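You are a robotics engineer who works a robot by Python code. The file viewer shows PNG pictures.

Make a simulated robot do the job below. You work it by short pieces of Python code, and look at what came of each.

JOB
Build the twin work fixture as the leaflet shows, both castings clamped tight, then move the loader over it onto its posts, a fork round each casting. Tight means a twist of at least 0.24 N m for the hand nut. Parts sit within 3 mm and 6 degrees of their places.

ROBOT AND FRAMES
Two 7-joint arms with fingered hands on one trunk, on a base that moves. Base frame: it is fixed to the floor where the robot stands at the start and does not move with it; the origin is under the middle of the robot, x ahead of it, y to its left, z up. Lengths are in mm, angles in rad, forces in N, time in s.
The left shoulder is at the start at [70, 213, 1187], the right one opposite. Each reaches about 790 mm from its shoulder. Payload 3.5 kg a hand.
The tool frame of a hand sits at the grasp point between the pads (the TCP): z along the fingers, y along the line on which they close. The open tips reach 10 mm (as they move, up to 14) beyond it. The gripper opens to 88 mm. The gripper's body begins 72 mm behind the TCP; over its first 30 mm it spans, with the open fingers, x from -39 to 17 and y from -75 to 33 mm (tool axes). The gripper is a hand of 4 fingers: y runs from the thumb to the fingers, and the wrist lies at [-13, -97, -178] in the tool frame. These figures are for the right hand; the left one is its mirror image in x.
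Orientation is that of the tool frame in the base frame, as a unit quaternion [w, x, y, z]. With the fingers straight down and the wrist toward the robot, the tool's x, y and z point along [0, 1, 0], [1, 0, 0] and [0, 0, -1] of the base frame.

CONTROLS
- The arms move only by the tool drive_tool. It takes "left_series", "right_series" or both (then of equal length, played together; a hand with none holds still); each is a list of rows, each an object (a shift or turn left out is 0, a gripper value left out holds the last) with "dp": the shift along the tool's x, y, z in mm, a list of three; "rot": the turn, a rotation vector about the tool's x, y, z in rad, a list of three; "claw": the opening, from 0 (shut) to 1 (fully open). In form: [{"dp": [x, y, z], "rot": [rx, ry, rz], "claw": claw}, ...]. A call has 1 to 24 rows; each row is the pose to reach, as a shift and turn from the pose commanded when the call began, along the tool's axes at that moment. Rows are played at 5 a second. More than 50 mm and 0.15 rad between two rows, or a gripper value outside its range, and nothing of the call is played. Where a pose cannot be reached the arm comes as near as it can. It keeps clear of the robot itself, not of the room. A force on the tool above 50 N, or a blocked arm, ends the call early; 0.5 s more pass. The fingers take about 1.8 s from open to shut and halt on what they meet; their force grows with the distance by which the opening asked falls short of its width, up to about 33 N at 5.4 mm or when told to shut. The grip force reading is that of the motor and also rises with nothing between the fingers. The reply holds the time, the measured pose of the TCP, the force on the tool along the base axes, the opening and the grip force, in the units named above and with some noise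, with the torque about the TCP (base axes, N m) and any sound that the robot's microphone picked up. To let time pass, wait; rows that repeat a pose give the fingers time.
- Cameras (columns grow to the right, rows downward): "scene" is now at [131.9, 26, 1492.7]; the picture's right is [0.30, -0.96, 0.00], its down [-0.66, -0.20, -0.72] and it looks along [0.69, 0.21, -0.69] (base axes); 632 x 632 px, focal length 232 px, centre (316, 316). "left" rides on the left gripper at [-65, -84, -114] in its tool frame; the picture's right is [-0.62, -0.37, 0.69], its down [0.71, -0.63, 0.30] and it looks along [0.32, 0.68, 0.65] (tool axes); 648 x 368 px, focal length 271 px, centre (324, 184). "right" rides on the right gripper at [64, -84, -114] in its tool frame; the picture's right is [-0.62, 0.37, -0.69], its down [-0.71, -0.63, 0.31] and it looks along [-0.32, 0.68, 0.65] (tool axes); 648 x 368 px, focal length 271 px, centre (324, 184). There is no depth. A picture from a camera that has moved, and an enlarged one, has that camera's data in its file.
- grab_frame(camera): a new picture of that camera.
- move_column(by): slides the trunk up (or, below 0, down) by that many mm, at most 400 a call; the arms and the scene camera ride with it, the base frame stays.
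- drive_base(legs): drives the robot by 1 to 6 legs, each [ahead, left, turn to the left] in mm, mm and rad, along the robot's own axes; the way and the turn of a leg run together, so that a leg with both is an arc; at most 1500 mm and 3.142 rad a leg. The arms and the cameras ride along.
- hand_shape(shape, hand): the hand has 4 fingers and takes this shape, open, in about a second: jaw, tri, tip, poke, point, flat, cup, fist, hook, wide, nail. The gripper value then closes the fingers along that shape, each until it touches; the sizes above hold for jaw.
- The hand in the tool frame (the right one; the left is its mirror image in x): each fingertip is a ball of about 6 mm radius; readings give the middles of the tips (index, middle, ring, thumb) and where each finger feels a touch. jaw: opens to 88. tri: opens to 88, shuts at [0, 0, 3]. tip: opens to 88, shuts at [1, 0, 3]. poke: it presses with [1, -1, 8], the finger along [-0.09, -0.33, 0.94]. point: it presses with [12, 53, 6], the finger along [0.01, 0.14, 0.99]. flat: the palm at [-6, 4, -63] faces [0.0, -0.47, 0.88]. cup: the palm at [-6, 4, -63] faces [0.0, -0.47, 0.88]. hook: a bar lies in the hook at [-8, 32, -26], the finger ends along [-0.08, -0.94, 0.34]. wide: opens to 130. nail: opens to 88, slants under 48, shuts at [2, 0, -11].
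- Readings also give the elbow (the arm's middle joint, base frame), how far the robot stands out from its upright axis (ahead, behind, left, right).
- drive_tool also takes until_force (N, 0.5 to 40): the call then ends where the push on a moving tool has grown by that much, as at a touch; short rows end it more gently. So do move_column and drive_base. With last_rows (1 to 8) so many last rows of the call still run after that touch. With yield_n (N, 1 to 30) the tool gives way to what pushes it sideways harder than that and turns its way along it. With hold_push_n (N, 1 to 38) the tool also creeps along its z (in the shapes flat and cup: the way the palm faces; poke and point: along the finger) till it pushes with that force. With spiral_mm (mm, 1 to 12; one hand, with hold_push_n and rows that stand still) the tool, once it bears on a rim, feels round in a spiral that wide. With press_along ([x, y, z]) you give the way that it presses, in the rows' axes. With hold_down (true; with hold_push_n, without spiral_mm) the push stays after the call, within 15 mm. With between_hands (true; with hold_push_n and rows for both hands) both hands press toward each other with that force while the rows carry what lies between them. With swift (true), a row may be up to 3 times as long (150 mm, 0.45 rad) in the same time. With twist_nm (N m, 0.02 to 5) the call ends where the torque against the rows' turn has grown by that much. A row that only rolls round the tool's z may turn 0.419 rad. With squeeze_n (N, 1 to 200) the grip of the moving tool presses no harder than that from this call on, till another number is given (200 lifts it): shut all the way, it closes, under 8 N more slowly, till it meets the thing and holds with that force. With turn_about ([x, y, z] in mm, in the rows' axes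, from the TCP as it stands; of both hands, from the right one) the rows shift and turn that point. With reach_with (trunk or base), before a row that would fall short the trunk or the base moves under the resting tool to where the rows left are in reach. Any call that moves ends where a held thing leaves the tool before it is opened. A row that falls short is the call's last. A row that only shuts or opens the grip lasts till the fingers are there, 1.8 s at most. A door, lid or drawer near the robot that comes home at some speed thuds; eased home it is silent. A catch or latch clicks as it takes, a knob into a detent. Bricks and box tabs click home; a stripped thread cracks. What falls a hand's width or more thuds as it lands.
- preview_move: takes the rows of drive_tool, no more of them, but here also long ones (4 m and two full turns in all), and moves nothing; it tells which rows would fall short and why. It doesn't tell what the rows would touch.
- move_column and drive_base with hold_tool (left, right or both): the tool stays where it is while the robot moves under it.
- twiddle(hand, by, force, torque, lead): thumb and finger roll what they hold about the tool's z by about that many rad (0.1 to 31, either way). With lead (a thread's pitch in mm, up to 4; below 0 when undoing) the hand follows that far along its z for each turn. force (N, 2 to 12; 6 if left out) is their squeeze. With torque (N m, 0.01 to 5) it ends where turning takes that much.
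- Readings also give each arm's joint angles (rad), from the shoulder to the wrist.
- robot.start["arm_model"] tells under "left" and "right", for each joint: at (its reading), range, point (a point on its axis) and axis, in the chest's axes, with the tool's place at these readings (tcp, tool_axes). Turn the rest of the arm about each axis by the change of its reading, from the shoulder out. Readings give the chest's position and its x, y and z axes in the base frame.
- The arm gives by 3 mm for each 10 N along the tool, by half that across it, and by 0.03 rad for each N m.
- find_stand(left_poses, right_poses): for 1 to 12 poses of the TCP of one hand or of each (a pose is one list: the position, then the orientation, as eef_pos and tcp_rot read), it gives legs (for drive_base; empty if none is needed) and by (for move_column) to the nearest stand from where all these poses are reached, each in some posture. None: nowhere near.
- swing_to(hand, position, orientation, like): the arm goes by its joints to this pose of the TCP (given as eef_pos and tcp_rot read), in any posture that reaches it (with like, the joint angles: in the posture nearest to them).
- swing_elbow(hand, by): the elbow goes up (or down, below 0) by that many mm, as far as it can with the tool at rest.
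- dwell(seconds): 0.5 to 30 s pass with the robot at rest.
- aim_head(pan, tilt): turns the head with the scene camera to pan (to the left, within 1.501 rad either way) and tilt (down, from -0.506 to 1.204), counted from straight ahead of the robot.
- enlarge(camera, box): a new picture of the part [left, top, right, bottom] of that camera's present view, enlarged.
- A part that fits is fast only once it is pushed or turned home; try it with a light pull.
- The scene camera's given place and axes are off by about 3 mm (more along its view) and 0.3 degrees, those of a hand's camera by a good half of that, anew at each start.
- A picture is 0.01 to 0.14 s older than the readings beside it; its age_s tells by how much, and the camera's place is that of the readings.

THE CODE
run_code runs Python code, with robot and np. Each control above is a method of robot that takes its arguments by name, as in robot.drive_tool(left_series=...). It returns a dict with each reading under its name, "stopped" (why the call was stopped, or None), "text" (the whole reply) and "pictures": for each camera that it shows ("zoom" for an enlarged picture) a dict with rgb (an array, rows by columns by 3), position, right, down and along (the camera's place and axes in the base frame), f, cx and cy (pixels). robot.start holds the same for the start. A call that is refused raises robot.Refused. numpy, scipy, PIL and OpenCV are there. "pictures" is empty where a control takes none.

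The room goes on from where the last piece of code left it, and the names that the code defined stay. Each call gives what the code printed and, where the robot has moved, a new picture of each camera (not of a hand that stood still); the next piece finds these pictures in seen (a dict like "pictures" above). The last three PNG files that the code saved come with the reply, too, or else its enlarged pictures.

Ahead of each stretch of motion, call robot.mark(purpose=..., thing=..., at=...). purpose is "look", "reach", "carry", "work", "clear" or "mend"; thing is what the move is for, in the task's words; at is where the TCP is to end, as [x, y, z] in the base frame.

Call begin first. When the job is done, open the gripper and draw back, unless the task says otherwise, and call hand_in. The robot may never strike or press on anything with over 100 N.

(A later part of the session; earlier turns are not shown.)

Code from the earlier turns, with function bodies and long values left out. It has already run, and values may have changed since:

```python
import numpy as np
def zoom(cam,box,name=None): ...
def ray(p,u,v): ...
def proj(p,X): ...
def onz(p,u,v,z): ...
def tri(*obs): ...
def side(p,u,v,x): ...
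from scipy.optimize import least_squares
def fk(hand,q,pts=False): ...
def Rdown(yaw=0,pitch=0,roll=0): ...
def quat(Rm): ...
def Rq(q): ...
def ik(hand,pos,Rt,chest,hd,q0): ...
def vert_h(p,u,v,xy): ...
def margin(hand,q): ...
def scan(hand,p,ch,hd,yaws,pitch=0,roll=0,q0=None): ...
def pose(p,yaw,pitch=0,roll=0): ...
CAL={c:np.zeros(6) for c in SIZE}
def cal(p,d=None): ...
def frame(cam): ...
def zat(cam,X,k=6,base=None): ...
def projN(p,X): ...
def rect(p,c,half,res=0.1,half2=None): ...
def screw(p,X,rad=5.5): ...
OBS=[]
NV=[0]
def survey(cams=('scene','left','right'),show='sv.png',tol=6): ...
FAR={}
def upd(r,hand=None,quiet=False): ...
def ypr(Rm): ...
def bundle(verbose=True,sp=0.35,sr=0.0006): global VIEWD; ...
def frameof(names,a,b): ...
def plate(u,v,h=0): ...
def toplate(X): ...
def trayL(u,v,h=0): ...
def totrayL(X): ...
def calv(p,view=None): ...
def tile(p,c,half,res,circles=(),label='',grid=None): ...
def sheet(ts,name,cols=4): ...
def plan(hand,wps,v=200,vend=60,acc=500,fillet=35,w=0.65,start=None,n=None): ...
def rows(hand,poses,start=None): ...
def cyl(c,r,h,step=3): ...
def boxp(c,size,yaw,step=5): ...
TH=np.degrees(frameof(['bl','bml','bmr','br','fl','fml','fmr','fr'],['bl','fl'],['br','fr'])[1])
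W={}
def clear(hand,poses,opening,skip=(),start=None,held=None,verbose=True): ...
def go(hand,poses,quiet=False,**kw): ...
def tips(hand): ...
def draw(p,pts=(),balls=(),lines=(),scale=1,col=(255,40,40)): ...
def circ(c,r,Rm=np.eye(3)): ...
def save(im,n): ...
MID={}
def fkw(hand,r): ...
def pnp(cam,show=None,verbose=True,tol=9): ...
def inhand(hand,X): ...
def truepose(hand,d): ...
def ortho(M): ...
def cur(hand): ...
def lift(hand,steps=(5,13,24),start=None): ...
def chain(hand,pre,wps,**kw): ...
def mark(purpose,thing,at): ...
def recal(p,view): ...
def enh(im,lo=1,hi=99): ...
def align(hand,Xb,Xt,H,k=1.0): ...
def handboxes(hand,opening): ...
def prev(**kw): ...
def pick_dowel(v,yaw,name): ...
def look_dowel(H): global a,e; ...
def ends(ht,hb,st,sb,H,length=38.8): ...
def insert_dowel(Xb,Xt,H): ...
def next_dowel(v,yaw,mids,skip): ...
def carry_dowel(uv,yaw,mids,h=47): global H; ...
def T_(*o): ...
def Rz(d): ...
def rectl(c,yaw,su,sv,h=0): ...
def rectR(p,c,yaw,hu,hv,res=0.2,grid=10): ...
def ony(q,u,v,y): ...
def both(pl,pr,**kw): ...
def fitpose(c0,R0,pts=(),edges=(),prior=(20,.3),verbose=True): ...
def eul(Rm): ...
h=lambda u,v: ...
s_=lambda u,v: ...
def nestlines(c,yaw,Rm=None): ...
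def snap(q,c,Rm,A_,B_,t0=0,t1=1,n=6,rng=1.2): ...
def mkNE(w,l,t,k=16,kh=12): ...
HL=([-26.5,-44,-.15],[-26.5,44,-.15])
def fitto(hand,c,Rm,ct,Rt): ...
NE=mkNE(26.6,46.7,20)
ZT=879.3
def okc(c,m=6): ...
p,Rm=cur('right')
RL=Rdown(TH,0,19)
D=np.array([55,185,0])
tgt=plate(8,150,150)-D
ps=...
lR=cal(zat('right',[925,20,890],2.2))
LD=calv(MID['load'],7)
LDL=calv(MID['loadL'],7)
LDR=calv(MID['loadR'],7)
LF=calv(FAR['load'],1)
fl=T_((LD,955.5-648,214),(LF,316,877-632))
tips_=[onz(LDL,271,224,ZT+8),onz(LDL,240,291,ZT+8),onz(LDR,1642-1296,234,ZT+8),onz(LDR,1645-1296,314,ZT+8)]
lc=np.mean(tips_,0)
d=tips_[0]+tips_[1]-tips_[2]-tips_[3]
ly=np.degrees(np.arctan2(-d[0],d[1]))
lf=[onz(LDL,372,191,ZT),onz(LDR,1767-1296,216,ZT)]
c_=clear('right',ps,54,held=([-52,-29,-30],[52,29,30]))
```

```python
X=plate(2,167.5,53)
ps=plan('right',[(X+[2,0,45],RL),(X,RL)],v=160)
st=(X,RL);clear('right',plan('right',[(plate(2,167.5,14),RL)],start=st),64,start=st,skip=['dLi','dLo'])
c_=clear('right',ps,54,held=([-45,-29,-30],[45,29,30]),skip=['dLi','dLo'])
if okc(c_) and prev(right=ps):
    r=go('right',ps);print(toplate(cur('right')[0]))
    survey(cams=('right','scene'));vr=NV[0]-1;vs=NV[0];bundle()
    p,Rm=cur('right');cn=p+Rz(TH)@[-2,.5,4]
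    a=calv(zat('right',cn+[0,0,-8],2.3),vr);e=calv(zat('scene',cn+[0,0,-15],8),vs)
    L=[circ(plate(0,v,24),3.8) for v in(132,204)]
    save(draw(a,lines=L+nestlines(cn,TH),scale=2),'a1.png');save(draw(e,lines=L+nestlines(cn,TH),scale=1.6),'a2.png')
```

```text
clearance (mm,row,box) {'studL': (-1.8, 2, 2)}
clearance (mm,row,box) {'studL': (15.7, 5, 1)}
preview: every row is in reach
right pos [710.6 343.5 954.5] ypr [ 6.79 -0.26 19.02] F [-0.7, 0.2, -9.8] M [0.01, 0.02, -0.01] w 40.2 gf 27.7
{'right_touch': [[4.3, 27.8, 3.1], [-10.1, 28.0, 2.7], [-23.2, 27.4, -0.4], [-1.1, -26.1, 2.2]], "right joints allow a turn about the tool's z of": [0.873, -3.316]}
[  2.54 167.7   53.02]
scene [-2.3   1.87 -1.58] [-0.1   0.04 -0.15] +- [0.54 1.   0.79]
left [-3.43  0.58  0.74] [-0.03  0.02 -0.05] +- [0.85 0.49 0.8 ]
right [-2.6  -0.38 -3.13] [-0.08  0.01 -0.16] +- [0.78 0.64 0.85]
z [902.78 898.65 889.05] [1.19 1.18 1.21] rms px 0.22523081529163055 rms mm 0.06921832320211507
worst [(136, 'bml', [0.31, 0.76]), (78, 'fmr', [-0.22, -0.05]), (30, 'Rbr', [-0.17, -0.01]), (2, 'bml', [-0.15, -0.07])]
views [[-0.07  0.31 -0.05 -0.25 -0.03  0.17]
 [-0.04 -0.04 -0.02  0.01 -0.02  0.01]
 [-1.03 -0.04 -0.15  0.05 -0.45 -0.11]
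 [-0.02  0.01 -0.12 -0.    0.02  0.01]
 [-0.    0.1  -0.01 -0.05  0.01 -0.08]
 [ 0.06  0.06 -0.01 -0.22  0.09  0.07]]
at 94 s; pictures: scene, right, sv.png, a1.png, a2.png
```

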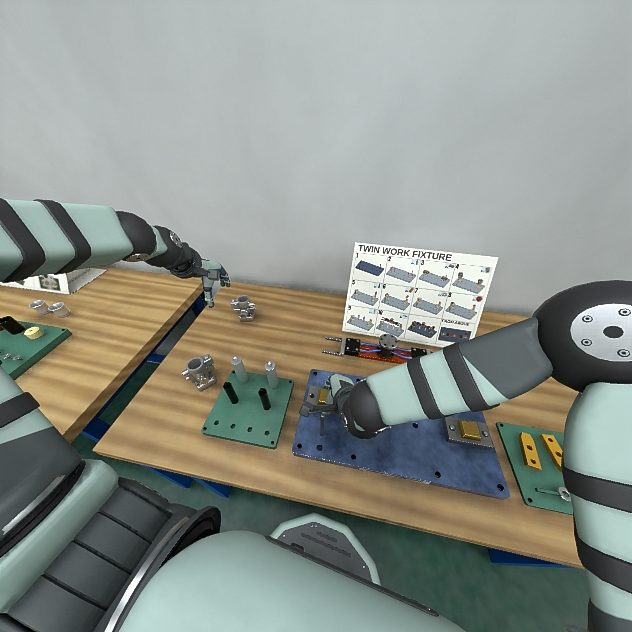

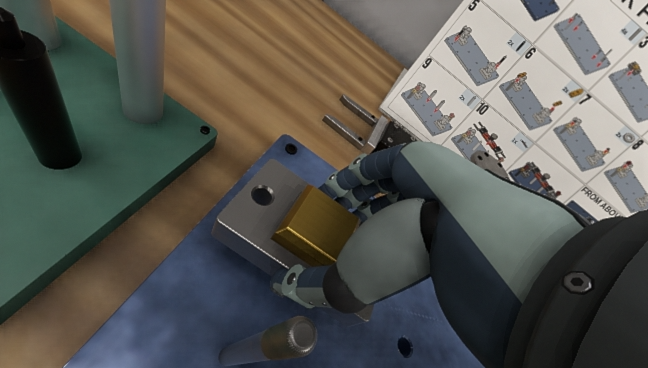

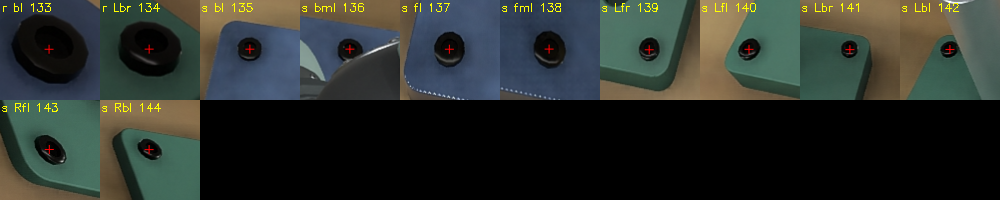

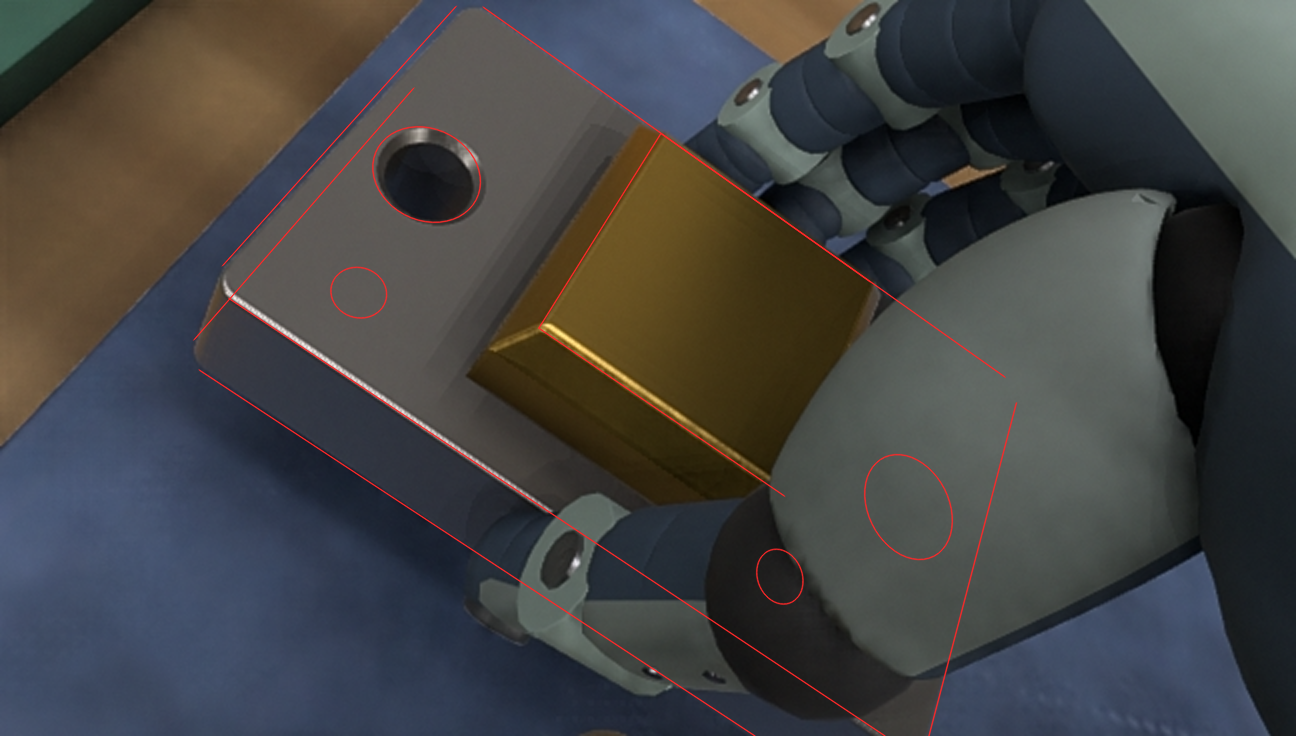

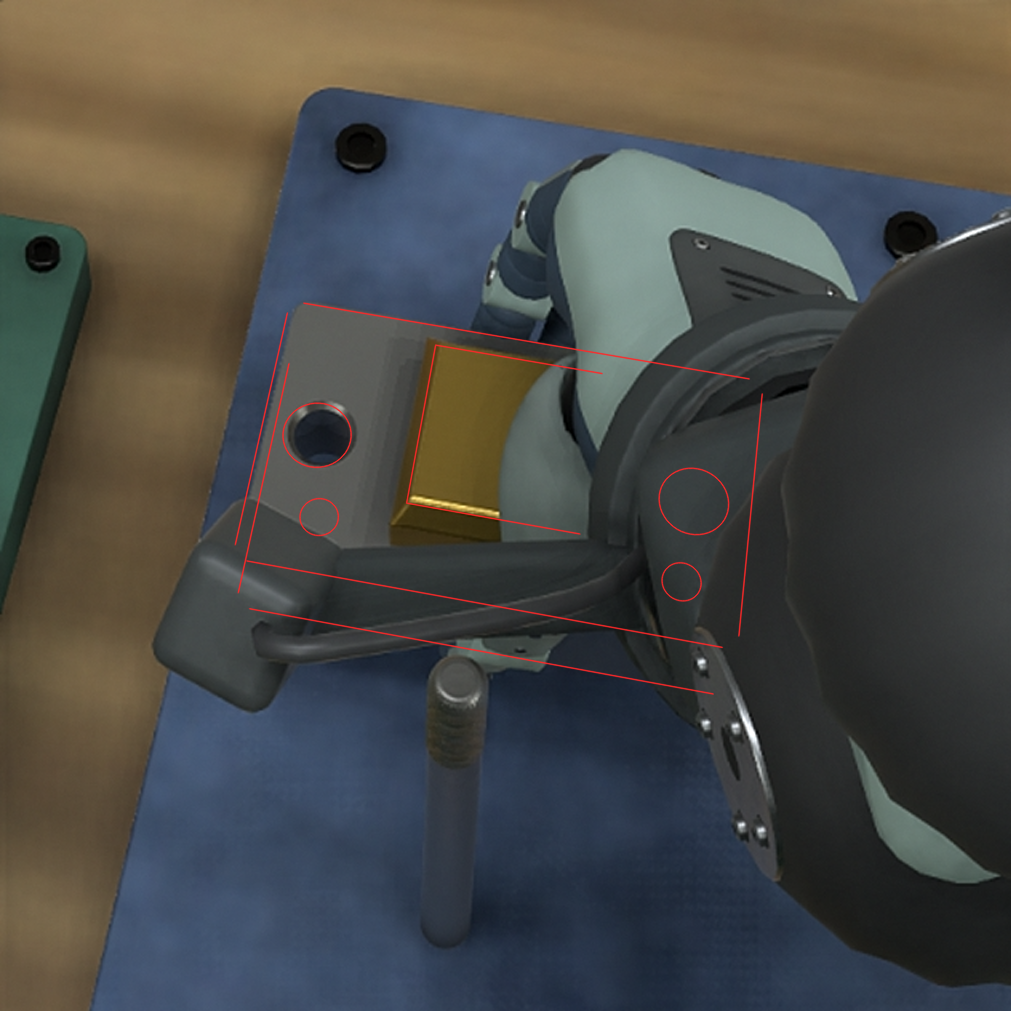

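```python
OBS[:]=[o for i,o in enumerate(OBS) if i not in (135,141)];bundle(False)
a=calv(zat('right',cn+[0,0,-8],2.3),vr);e=calv(zat('scene',cn+[0,0,-15],8),vs);a3=calv(zat('right',cn+Rz(TH)@[-26,-44,-5],4),vr)
Rn=Rz(TH)
pts=[(a,(0,36,0),h(430,175)),(e,(0,36,0),s_(321,434))]
ed=[(a,*HL,h(240,300)),(a,*HL,h(545,507)),(a,*HL,h(865,724))]
for it in range(2):
    es=snap(a,cn,Rn,*NE['tl'],.05,.95)+snap(a,cn,Rn,*NE['tf'],.7,.98,4)+snap(a,cn,Rn,*NE['bn'],.65,.98,5)+snap(e,cn,Rn,*NE['tf'],.65,.98,4)+snap(e,cn,Rn,*NE['tl'],.3,.98,4)+snap(a3,cn,Rn,*NE['tr'],.02,.15,3)+snap(a3,cn,Rn,*NE['bn'],.02,.1,2)
    cn,Rn=fitpose(cn,Rn,pts,ed+es);print(toplate(cn),eul(Rn),inhand('right',cn))
off=toplate(cn)-[0,168,0]
if np.abs(off[:2]).max()<3 and np.abs(eul(Rn)).max()<3:
    p1,R1=fitto('right',cn,Rn,plate(0,168,20),Rz(TH));print(toplate(p1),ypr(R1))
    ps=[(p1+[0,0,h_],R1,None) for h_ in (31,27,24,21,17,12,7,3,0,-3,-5)]
    mark('work','nest',p1)
    r=go('right',ps,until_force=9);print(cur('right')[0]-p1)
    cs=plate(0,168,20)
    a=cal(zat('right',cs+[0,0,-5],2.5));e=cal(zat('scene',cs,8));L=nestlines(cs,TH)
    sheet([draw(a,lines=L),draw(e,lines=L)[130:500]],'a1.png',2)
```

```text
rms 0.1 sd [0.12 0.1  0.18] [0.48 0.36 0.23] 
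[  1.02 167.82  55.67] [-0.79  0.34 -0.48] [ 1.1  -1.53 -2.86]
rms 0.1 sd [0.12 0.1  0.18] [0.45 0.36 0.22] 
[  1.02 167.8   55.67] [-0.71  0.3  -0.32] [ 1.07 -1.53 -2.87]
[  1.53 167.96  16.94] [ 7.4   0.05 19.37]
right pos [710.  342.  917.7] ypr [ 7.39  0.08 18.92] F [-0.5, 0.6, -5.2] M [0.02, 0.04, -0.06] w 40.2 gf 27.7
STOPPED: stopped in row 11 (right hand): the force on the tool changed by as much as was asked; the commanded pose now lies on the row's line, as far along as the tool got
{'right_touch': [[4.5, 27.9, 3.2], [-8.6, 27.5, 3.8], [-24.2, 28.4, 0.0], [-1.2, -25.6, 1.1]], "right joints allow a turn about the tool's z of": [1.047, -3.142], 'stopped in row 11 (right hand)': "the force on the tool changed by as much as was asked; the commanded pose now lies on the row's line, as far along as the tool got"}
[-0.46 -0.77 -1.41]
at 97 s; pictures: scene, right, a1.png
```

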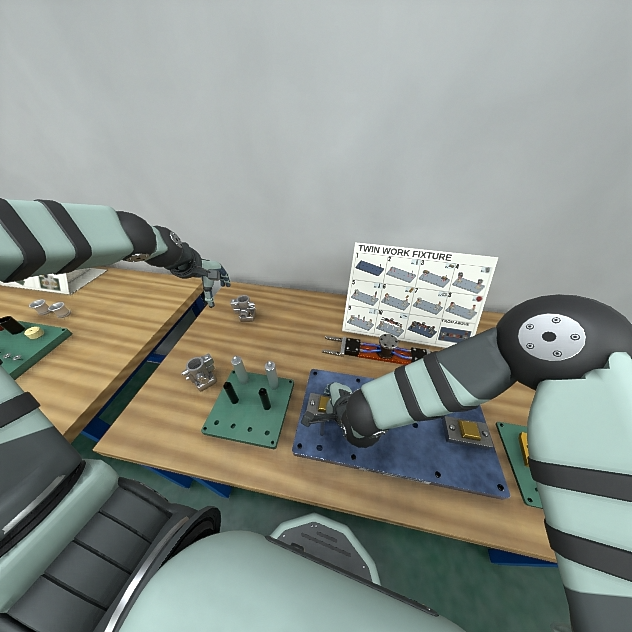

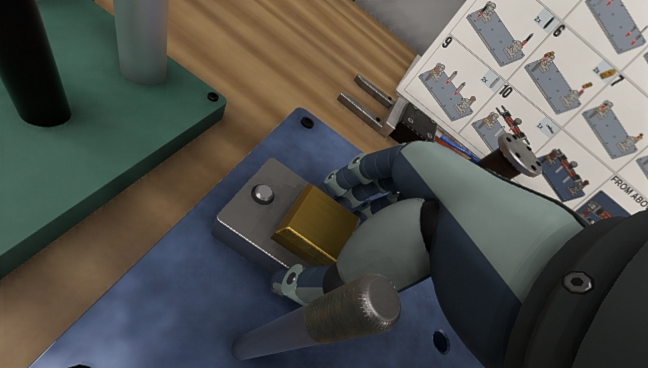

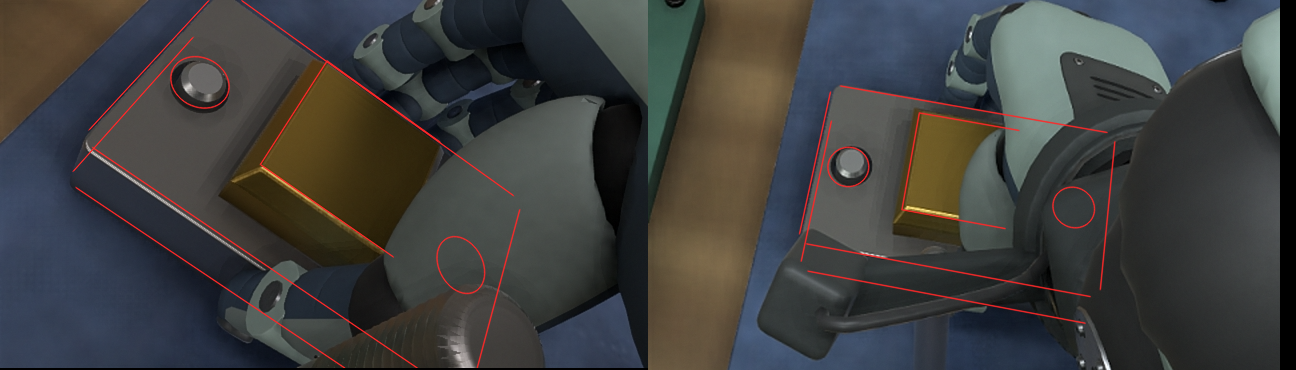

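```python
W['nestL']=boxp(plate(0,168),(54,94,20),TH);W.pop('dLi');W.pop('dLo')
survey(cams=('left',),show=None);vl=NV[0];bundle(False)
Bl=cal(zat('left',[972,719,930],6),CAL['left']+VIEWD.get(vl,0));Bs=calv(zat('scene',[972,719,930],12),vs);As=calv(zat('scene',[693,699,930],12),vs)
save(draw(Bl,scale=2),'a1.png');sheet([Bs['rgb'],As['rgb']],'a2.png',2)
```

```text
at 97 s; pictures: a1.png, a2.png
```

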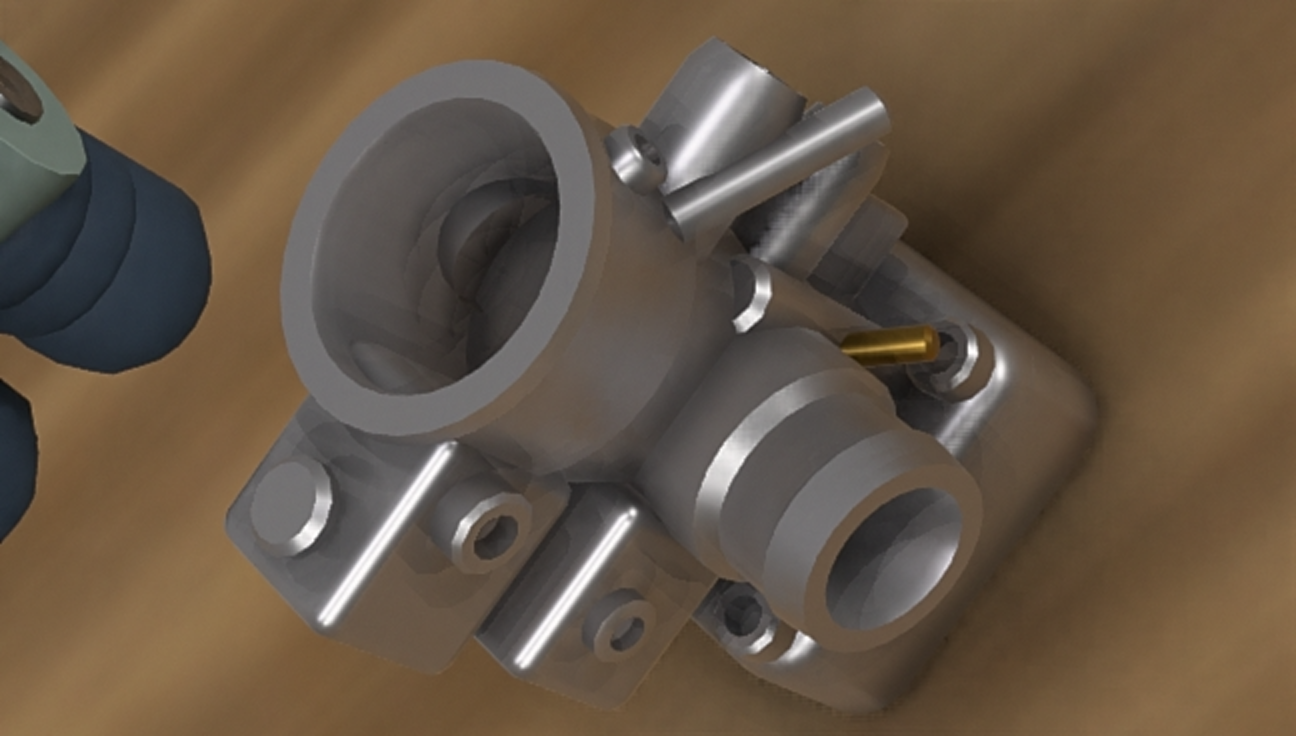

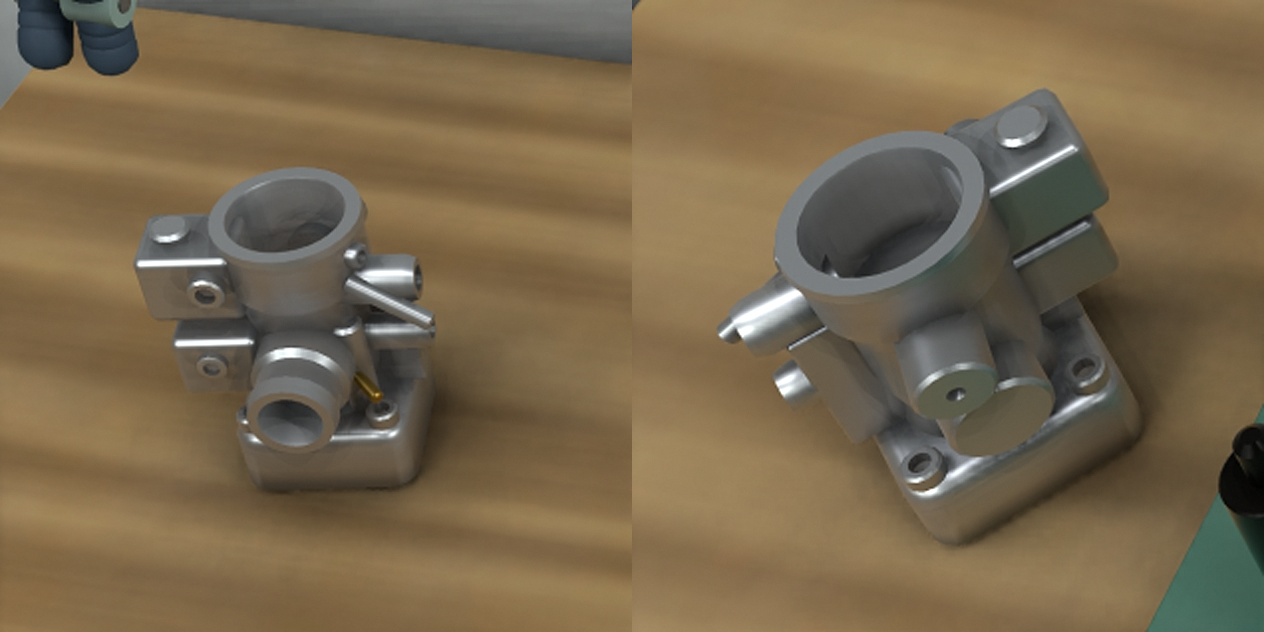

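```python
F={}
for n,u,v in [('rim',(439,248),(286,215)),('btn',(283,503),(169,229)),('tube',(894,559),(291,420)),('scrR',(945,352),(384,410)),('bossU',(494,535),(205,295)),('bossL',(626,630),(209,368)),('lugcorner',(324,626),(139,264))]:
    print(n,end=' ');F[n]=T_((Bl,u[0]/2,u[1]/2),(Bs,*v))
z0=F['rim'][2]
for n in F: print(n,Rz(-20)@(F[n]-F['rim']))
ts=[rectR(Bl,F['rim'],20,35,45,.15),rectR(Bl,np.r_[F['rim'][:2],F['lugcorner'][2]],20,35,45,.15),rectR(Bl,np.r_[F['rim'][:2],ZT],20,35,45,.15),rectR(Bs,np.r_[F['rim'][:2],ZT],20,35,45,.15)]
sheet(ts,'a1.png',2)
```

```text
rim [973.23 719.19 968.74] [0.19, 0.19]
btn [963.85 753.92 962.37] [0.53, 0.53]
tube [932.64 704.52 926.35] [0.02, 0.02]
scrR [962.65 694.46 906.09] [0.27, 0.27]
bossU [947.52 734.12 955.14] [0.33, 0.33]
bossL [943.23 736.65 929.34] [0.71, 0.71]
lugcorner [948.63 755.66 960.36] [0.02, 0.02]
rim [0. 0. 0.]
btn [ 3.07 35.85 -6.37]
tube [-43.15   0.1  -42.39]
scrR [-18.39 -19.61 -62.65]
bossU [-19.05  22.83 -13.6 ]
bossL [-22.22  26.67 -39.4 ]
lugcorner [-10.64  42.68  -8.38]
at 97 s; pictures: a1.png
```

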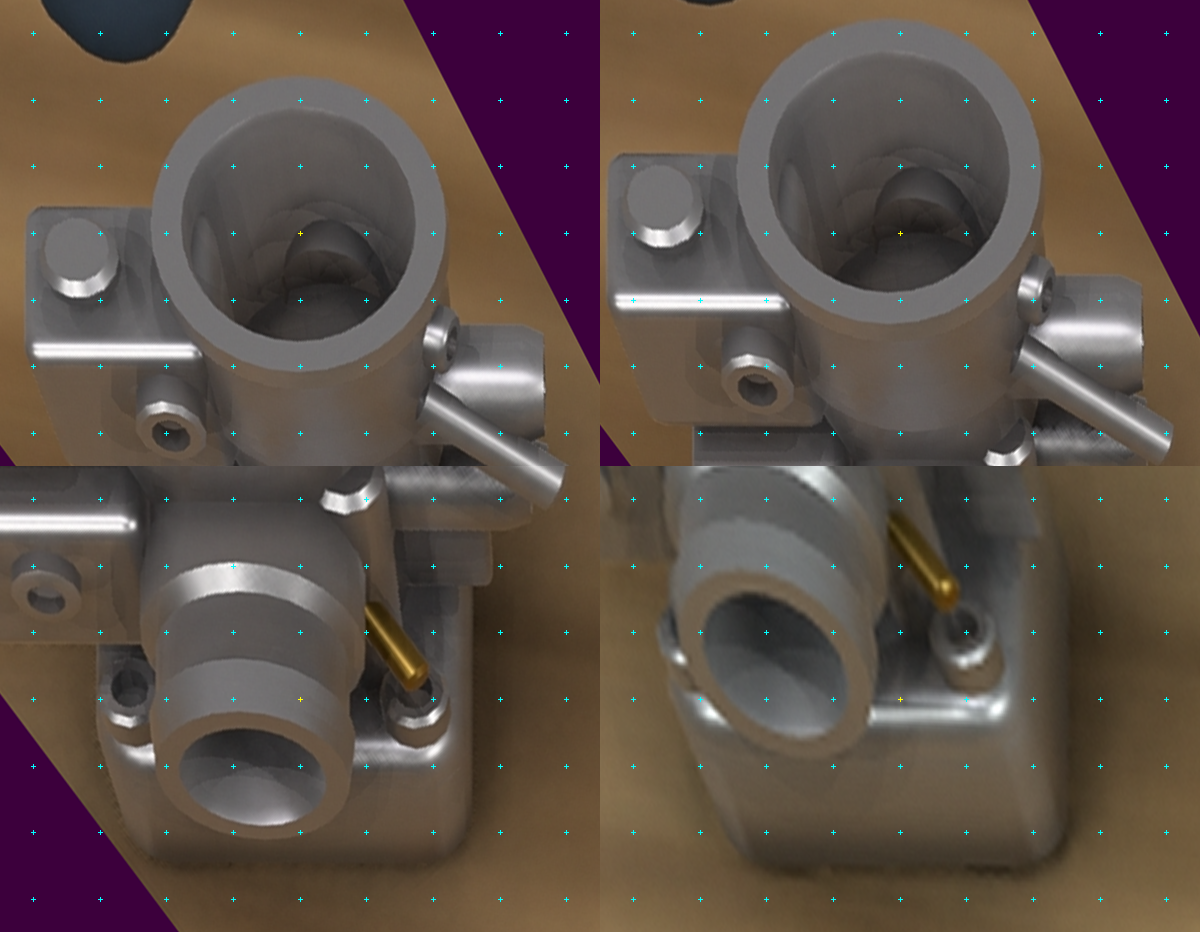

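```python
def snapcirc(q,c,Rm,cc,r_,n=16,rng=1.5,a0=0,a1=2*np.pi,ax=None):
    out=[];ax=np.eye(3) if ax is None else ax
    for t in np.linspace(a0,a1,n,endpoint=False):
        m=np.array(cc,float)+r_*(ax[:,0]*np.cos(t)+ax[:,1]*np.sin(t));d=-ax[:,0]*np.sin(t)+ax[:,1]*np.cos(t)
        out+=snap(q,c,Rm,m,m+d*3,0,0,1,rng)
    return out
cB_=F['rim']+[.5,.2,.7];RB=Rz(20)
for it in range(2):
    es=[]
    for q in (Bl,Bs): es+=snapcirc(q,cB_,RB,[0,0,0],22)+snapcirc(q,cB_,RB,[0,0,0],17.6)
    cB_,R_=fitpose(cB_,RB,[],es,prior=(20,.001));print(cB_)
ZT=plate(0,0)[2]-22
p,Rm=cur('right')
pre=[(p+[0,0,-1.5],Rm,None),(p+[0,0,-1.5],Rm,0.73),(p+Rz(TH)@[1,-3,10],Rm,0.73),(p+Rz(TH)@[4,-10,32],Rm,0.73)]
pr=chain('right',pre,[(p+Rz(TH)@[15,-45,110],Rm),(np.array([775,150,1070]),Rdown(15,0,8)),(np.array([800,-70,1085]),Rdown(25))],fillet=50,v=220)
GB=cB_+[0,0,-9]
pl=plan('left',[(GB+[-15,-5,85],Rdown(20),0.75),(GB+[0,0,27],None)],v=120,n=len(pr))
c1_=clear('right',pr,64,skip=['nestL']);c2_=clear('left',pl,66,skip=['castB']);print(len(pr))
if okc(c2_) and okc(c1_,-3) and prev(left=pl,right=pr):
    mark('reach','casting',GB);r=both(pl,pr);print(cur('left')[0]-GB)
    a=cal(zat('left',cB_+[0,0,-20],2.5));e=cal(zat('scene',cs,8))
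    sheet([draw(a,lines=[circ(cB_,22),circ(cB_,17.6)]),draw(e,lines=nestlines(cs,TH))[130:500]],'a1.png',2)
```

```text
rms 0.35 sd [0.26 0.19 0.29] [0.06 0.06 0.06] 
[974.93 720.57 967.53]
rms 0.37 sd [0.26 0.19 0.29] [0.06 0.06 0.06] 
[974.92 720.6  967.49]
clearance (mm,row,box) {'studL': (-1.0, 2, 2)}
clearance (mm,row,box) {}
18
preview: every row is in reach
left pos [973.  720.  986.4] ypr [19.95 -0.13  0.19] F [0.4, -0.1, 0.5] M [0.03, -0.02, 0.0] w 68.8 gf 0.0
right pos [ 799.9  -69.6 1083.9] ypr [25.16 -0.    0.  ] F [-1.7, -1.1, -0.5] M [-0.03, -0.01, -0.01] w 65.3 gf 0.1
{"left joints allow a turn about the tool's z of": [0.698, -1.047], "right joints allow a turn about the tool's z of": [4.712, -3.316]}
[-1.41 -0.38 27.  ]
at 102 s; pictures: scene, right, left, a1.png
```

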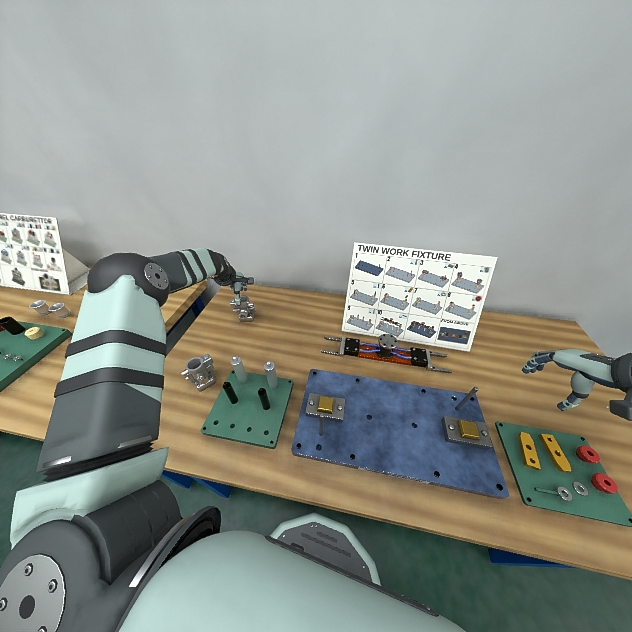

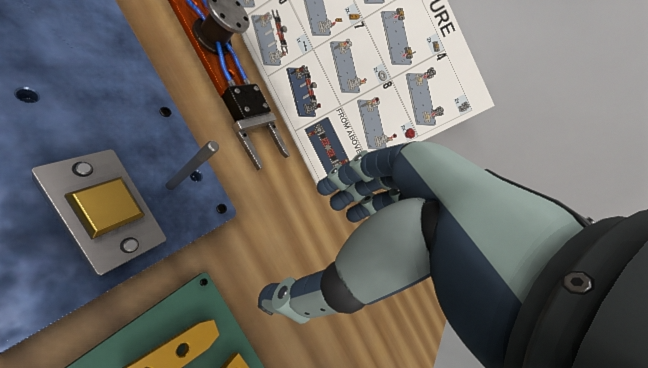

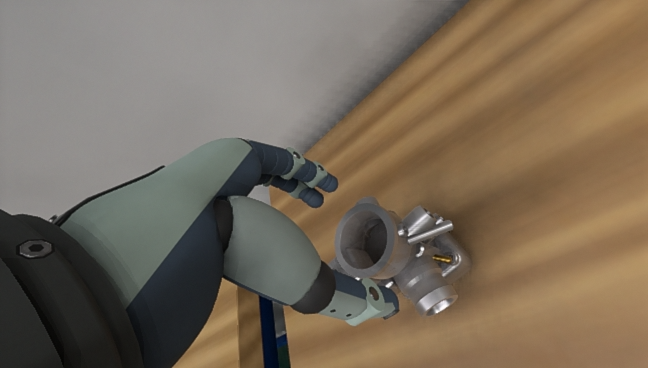

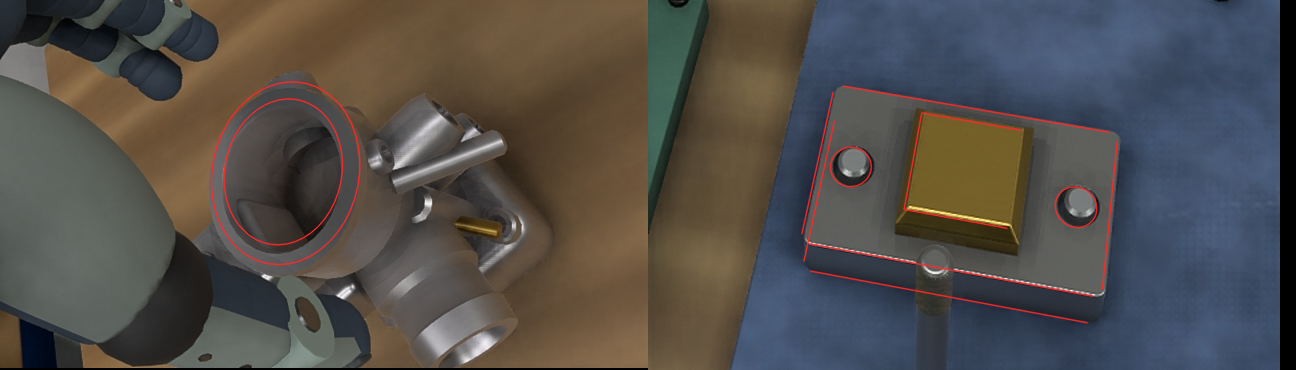

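```python
Bn=cal(zat('left',cB_+[0,0,-25],2.8));Bn2=cal(zat('left',cB_,4.2))
def circfit(qs,c,radii,rng=2.0,it=3,fixr=False,n=24):
    c=np.array(c,float);radii=list(radii)
    for _ in range(it):
        E=[(q,k,t[3]) for q in qs for k,r_ in enumerate(radii) for t in snapcirc(q,c,np.eye(3),[0,0,0],r_,n,rng)]
        def f(x): return np.r_[[np.linalg.norm((onz(q,*uv,x[2])-x[:3])[:2])-x[3+k] for q,k,uv in E],(x[3:]-radii)*(30 if fixr else .1)]
        s=least_squares(f,np.r_[c,radii],loss='cauchy',f_scale=.2);c=s.x[:3];radii=list(s.x[3:]);rng=max(rng*.6,.7)
    print(c,np.round(radii,2),'med',np.median(np.abs(s.fun)).round(2),len(E));return c,radii
cB_,rr=circfit([Bn2,Bl,Bs],cB_,[22,17.6])
sheet([draw(Bn,lines=[circ(cB_,r_) for r_ in rr],scale=2),draw(Bl,lines=[circ(cB_,r_) for r_ in rr],scale=2)],'a1.png',1)
```

```text
[973.97 720.34 968.01] [21.93 17.39] med 0.13 105
at 102 s; pictures: a1.png
```

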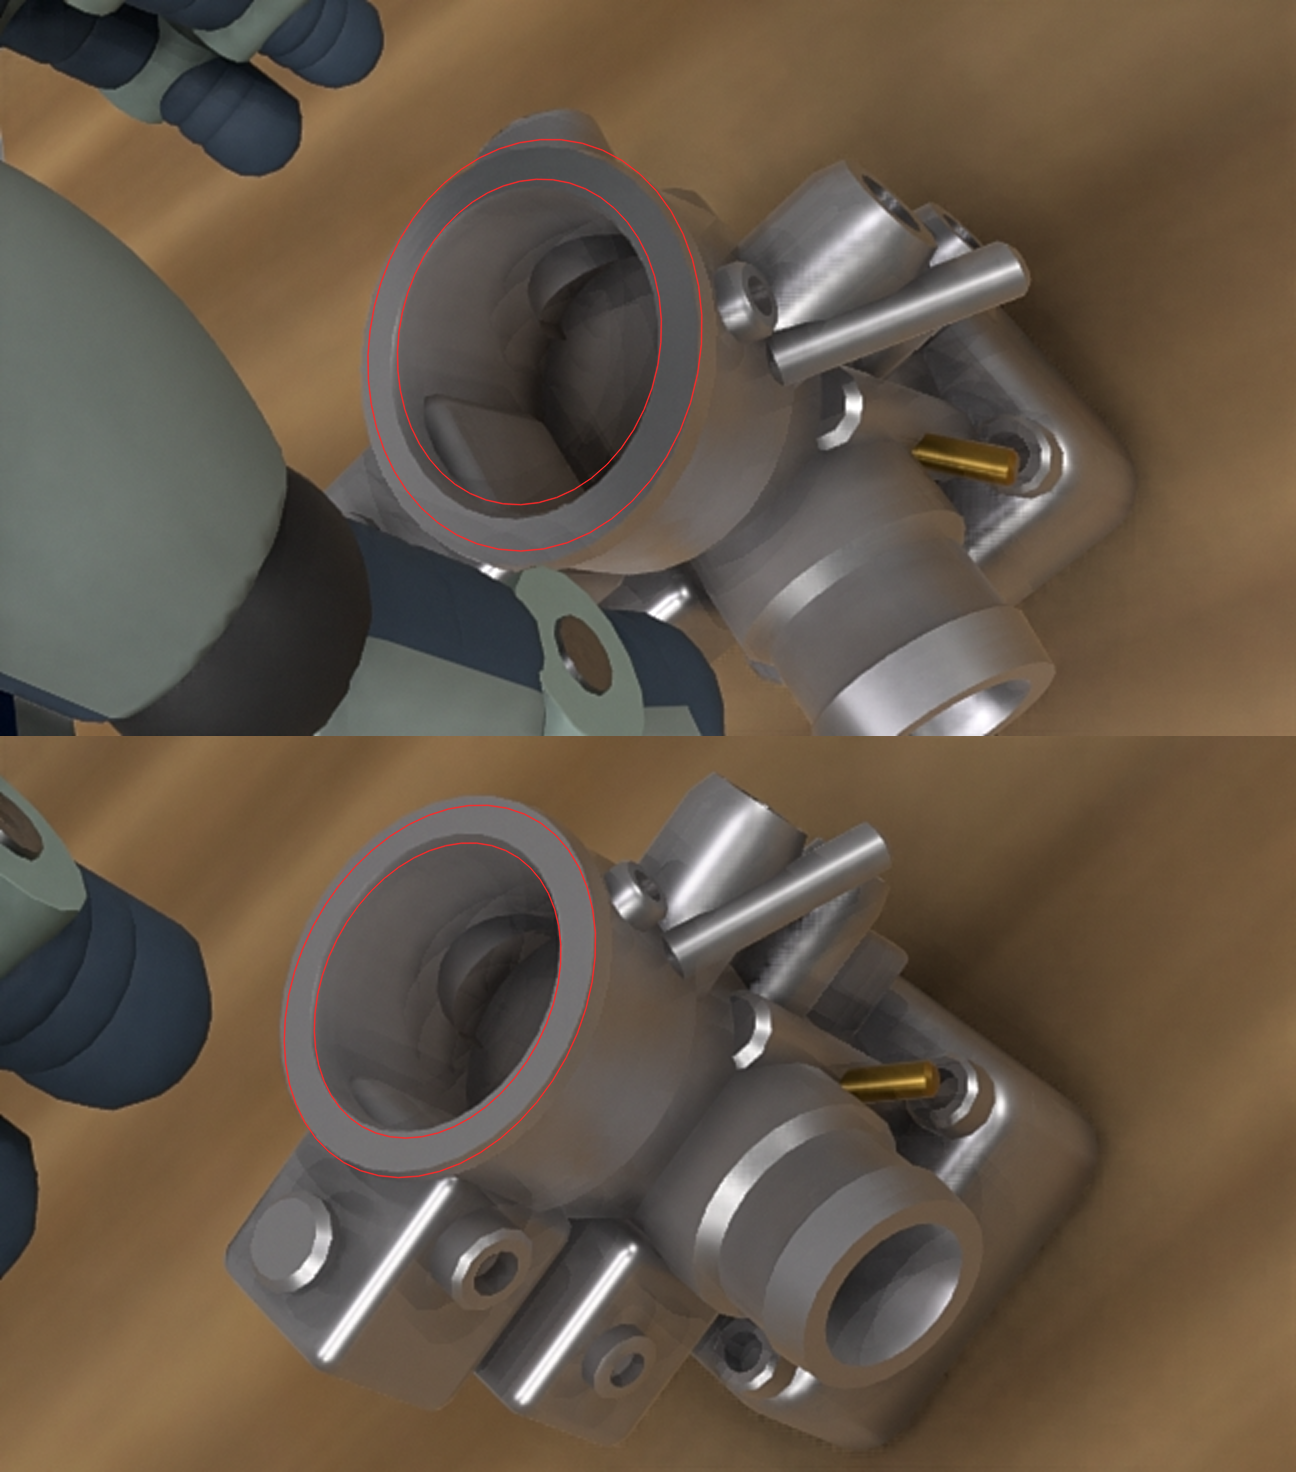

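```python
GB=np.array([973.3,719.8,959.5])
ps=plan('left',[(GB,Rdown(20))],v=100)+[(GB,Rdown(20),0.0)]
r=go('left',ps,squeeze_n=18);print(r['left_fingertips'],cur('left')[0]-GB)
Bg=cal(zat('left',cB_+[0,0,-25],2.3));Bgs=cal(zat('scene',[972,719,930],12));PG=cur('left')
sheet([draw(Bg,lines=[circ(cB_,r_) for r_ in rr],scale=2),draw(Bgs,lines=[circ(cB_,r_) for r_ in rr])],'a1.png',1)
```

```text
left pos [972.8 719.9 960.4] ypr [19.95 -0.13  0.19] F [0.2, -0.1, 0.2] M [-0.02, -0.08, -0.02] w 44.6 gf 17.7
{'left_touch': [[-6.9, 37.1, 6.8], [5.0, 20.8, 3.1], None, [-2.2, -20.0, 2.0]], "left joints allow a turn about the tool's z of": [0.698, -1.047]}
[[-6.8, 40.3, 5.1], [7.9, 22.4, 3.6], [20.7, -6.8, -50.1], [-1.4, -24.1, 2.3]] [ 0.06 -1.84 -0.61]
at 105 s; pictures: scene, left, a1.png
```

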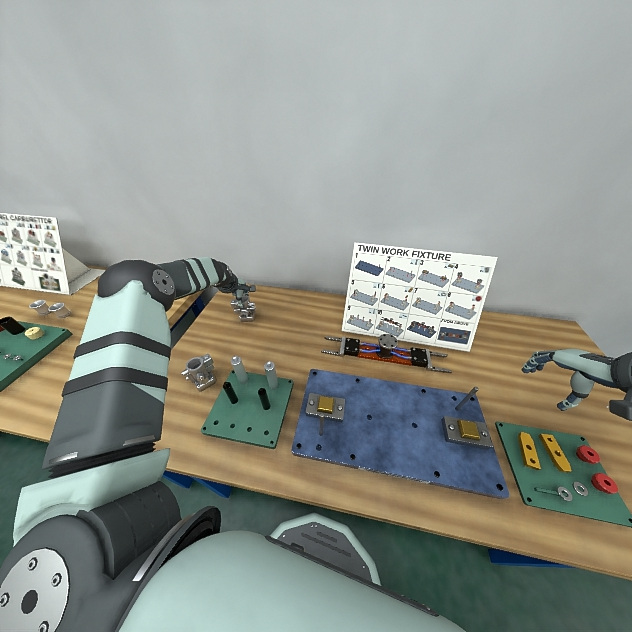

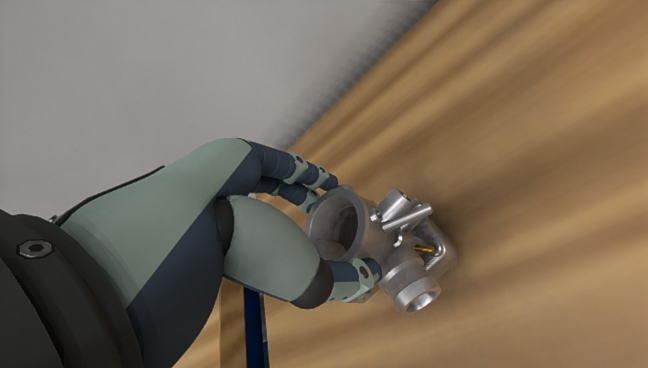

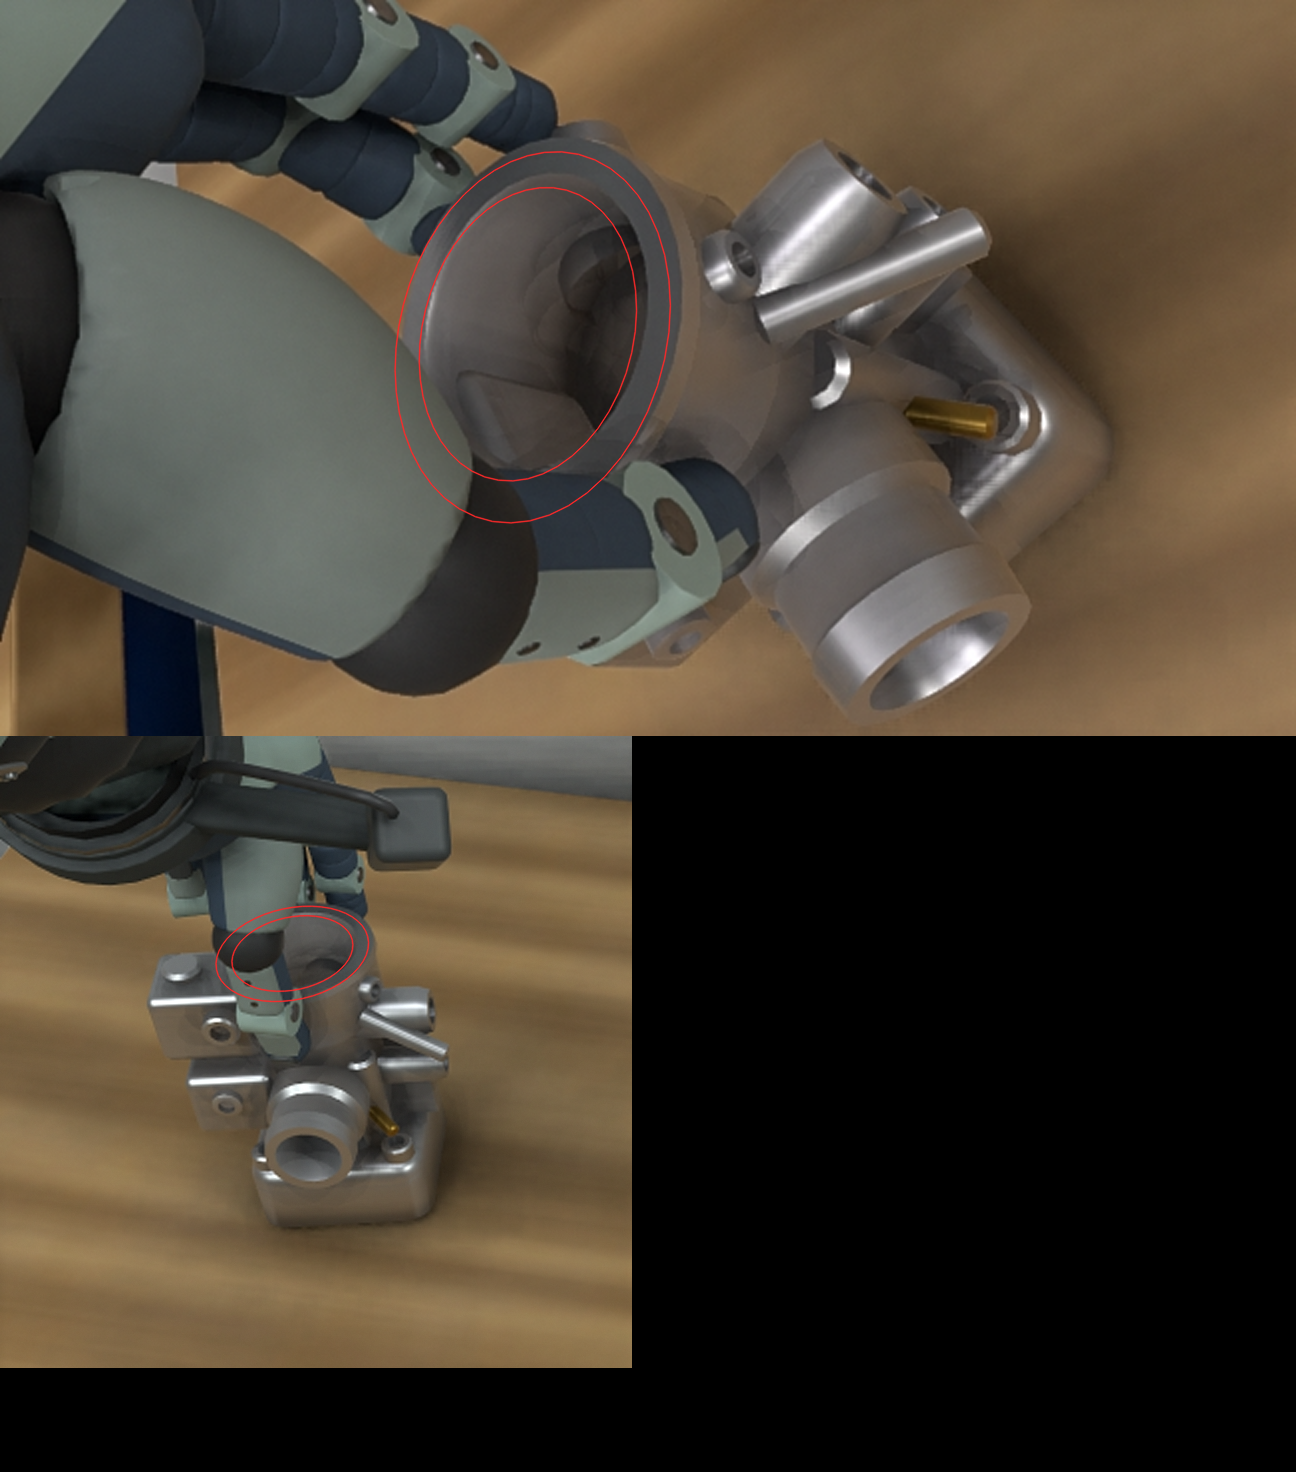

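```python
p,Rm=cur('left');W.pop('castB',None)
X=plate(0,168,20+80+12+14)
ps=chain('left',lift('left',(4,13,28)),[(p+[0,0,75],Rm),(np.array([880,500,1065]),Rdown(14)),(X+Rz(TH)@[28,12,22],Rdown(TH)),(X,Rdown(TH))],fillet=45,v=200)
held=([-42,-44,-12],[44,38,82])
c_=clear('left',ps,44,held=held);print(len(ps));prev(left=ps)
prev(left=[(X,Rdown(TH),None),(X-[0,0,28],Rdown(TH),None)])
```

```text
clearance (mm,row,box) {'studL': (11.9, 19, 5), 'nestL': (24.0, 19, 5)}
19
preview: every row is in reach
preview: every row is in reach
at 105 s; pictures: scene
```

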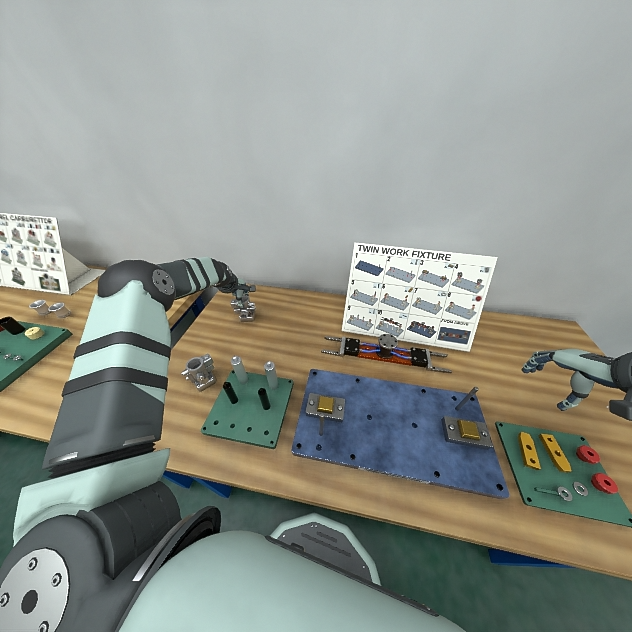

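```python
X=plate(2,168,20+80+12+14)
ps=chain('left',lift('left',(4,13,28)),[(p+[0,0,75],Rm),(np.array([880,500,1065]),Rdown(14)),(X+Rz(TH)@[28,12,22],Rdown(TH)),(X,Rdown(TH))],fillet=45,v=200)
mark('carry','casting',plate(0,168,100));r=go('left',ps);print(r['left_fingertips'],toplate(cur('left')[0]),r['left_joint angles'])
survey(cams=('left','scene'));vl=NV[0]-1;vs=NV[0];bundle()
p,Rm=cur('left');cc=p+Rz(TH)@[0,0,9]
a=calv(zat('left',cc+[0,0,-35],2.2),vl);e=calv(zat('scene',cc+[0,0,-55],6),vs)
L=[circ(cc,r_) for r_ in rr]+nestlines(plate(0,168,20),TH)
save(draw(a,lines=L,scale=2),'a1.png');save(draw(e,lines=L,scale=2),'a2.png')
```

```text
left pos [ 714.3  344.6 1028.7] ypr [ 6.65 -0.25 -0.07] F [0.3, -0.3, -2.0] M [-0.03, -0.02, 0.02] w 32.1 gf 18.2
{'left_touch': [[-5.2, 24.0, 4.2], [7.7, 18.6, 3.6], None, [0.1, -15.6, 1.6]], "left joints allow a turn about the tool's z of": [3.491, -0.873]}
[[-6.8, 28.4, 3.3], [8.7, 21.3, 3.8], [20.5, -3.8, -55.5], [1.1, -19.6, 2.8]] [  4.17 169.27 127.73] [2.758, -0.007, 0.745, 2.421, 0.679, 0.096, 0.649]
scene [-2.44  1.61 -1.48] [-0.11  0.04 -0.14] +- [0.5  0.97 0.78]
left [-3.5   0.77  0.74] [-0.02  0.02 -0.03] +- [0.83 0.46 0.79]
right [-2.68 -0.53 -3.15] [-0.09  0.01 -0.15] +- [0.77 0.63 0.84]
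z [902.79 898.67 889.  ] [1.18 1.18 1.2 ] rms px 0.22296253641505373 rms mm 0.06811122825225067
worst [(149, 'br', [-0.61, -0.46]), (78, 'fmr', [-0.24, -0.07]), (11, 'Lbl', [0.25, 0.01]), (81, 'Rbr', [0.0, 0.17])]
views [[-0.02  0.01 -0.1  -0.    0.01  0.02]
 [ 0.02  0.08  0.01 -0.04  0.02 -0.07]
 [ 0.03  0.06 -0.01 -0.11  0.07  0.01]
 [-0.14  0.47 -0.12 -0.32 -0.02  0.31]
 [ 0.35 -0.17 -0.16  0.16  0.31 -0.01]
 [ 0.03  0.01 -0.07 -0.14  0.05 -0.08]]
at 111 s; pictures: scene, left, sv.png, a1.png, a2.png
```

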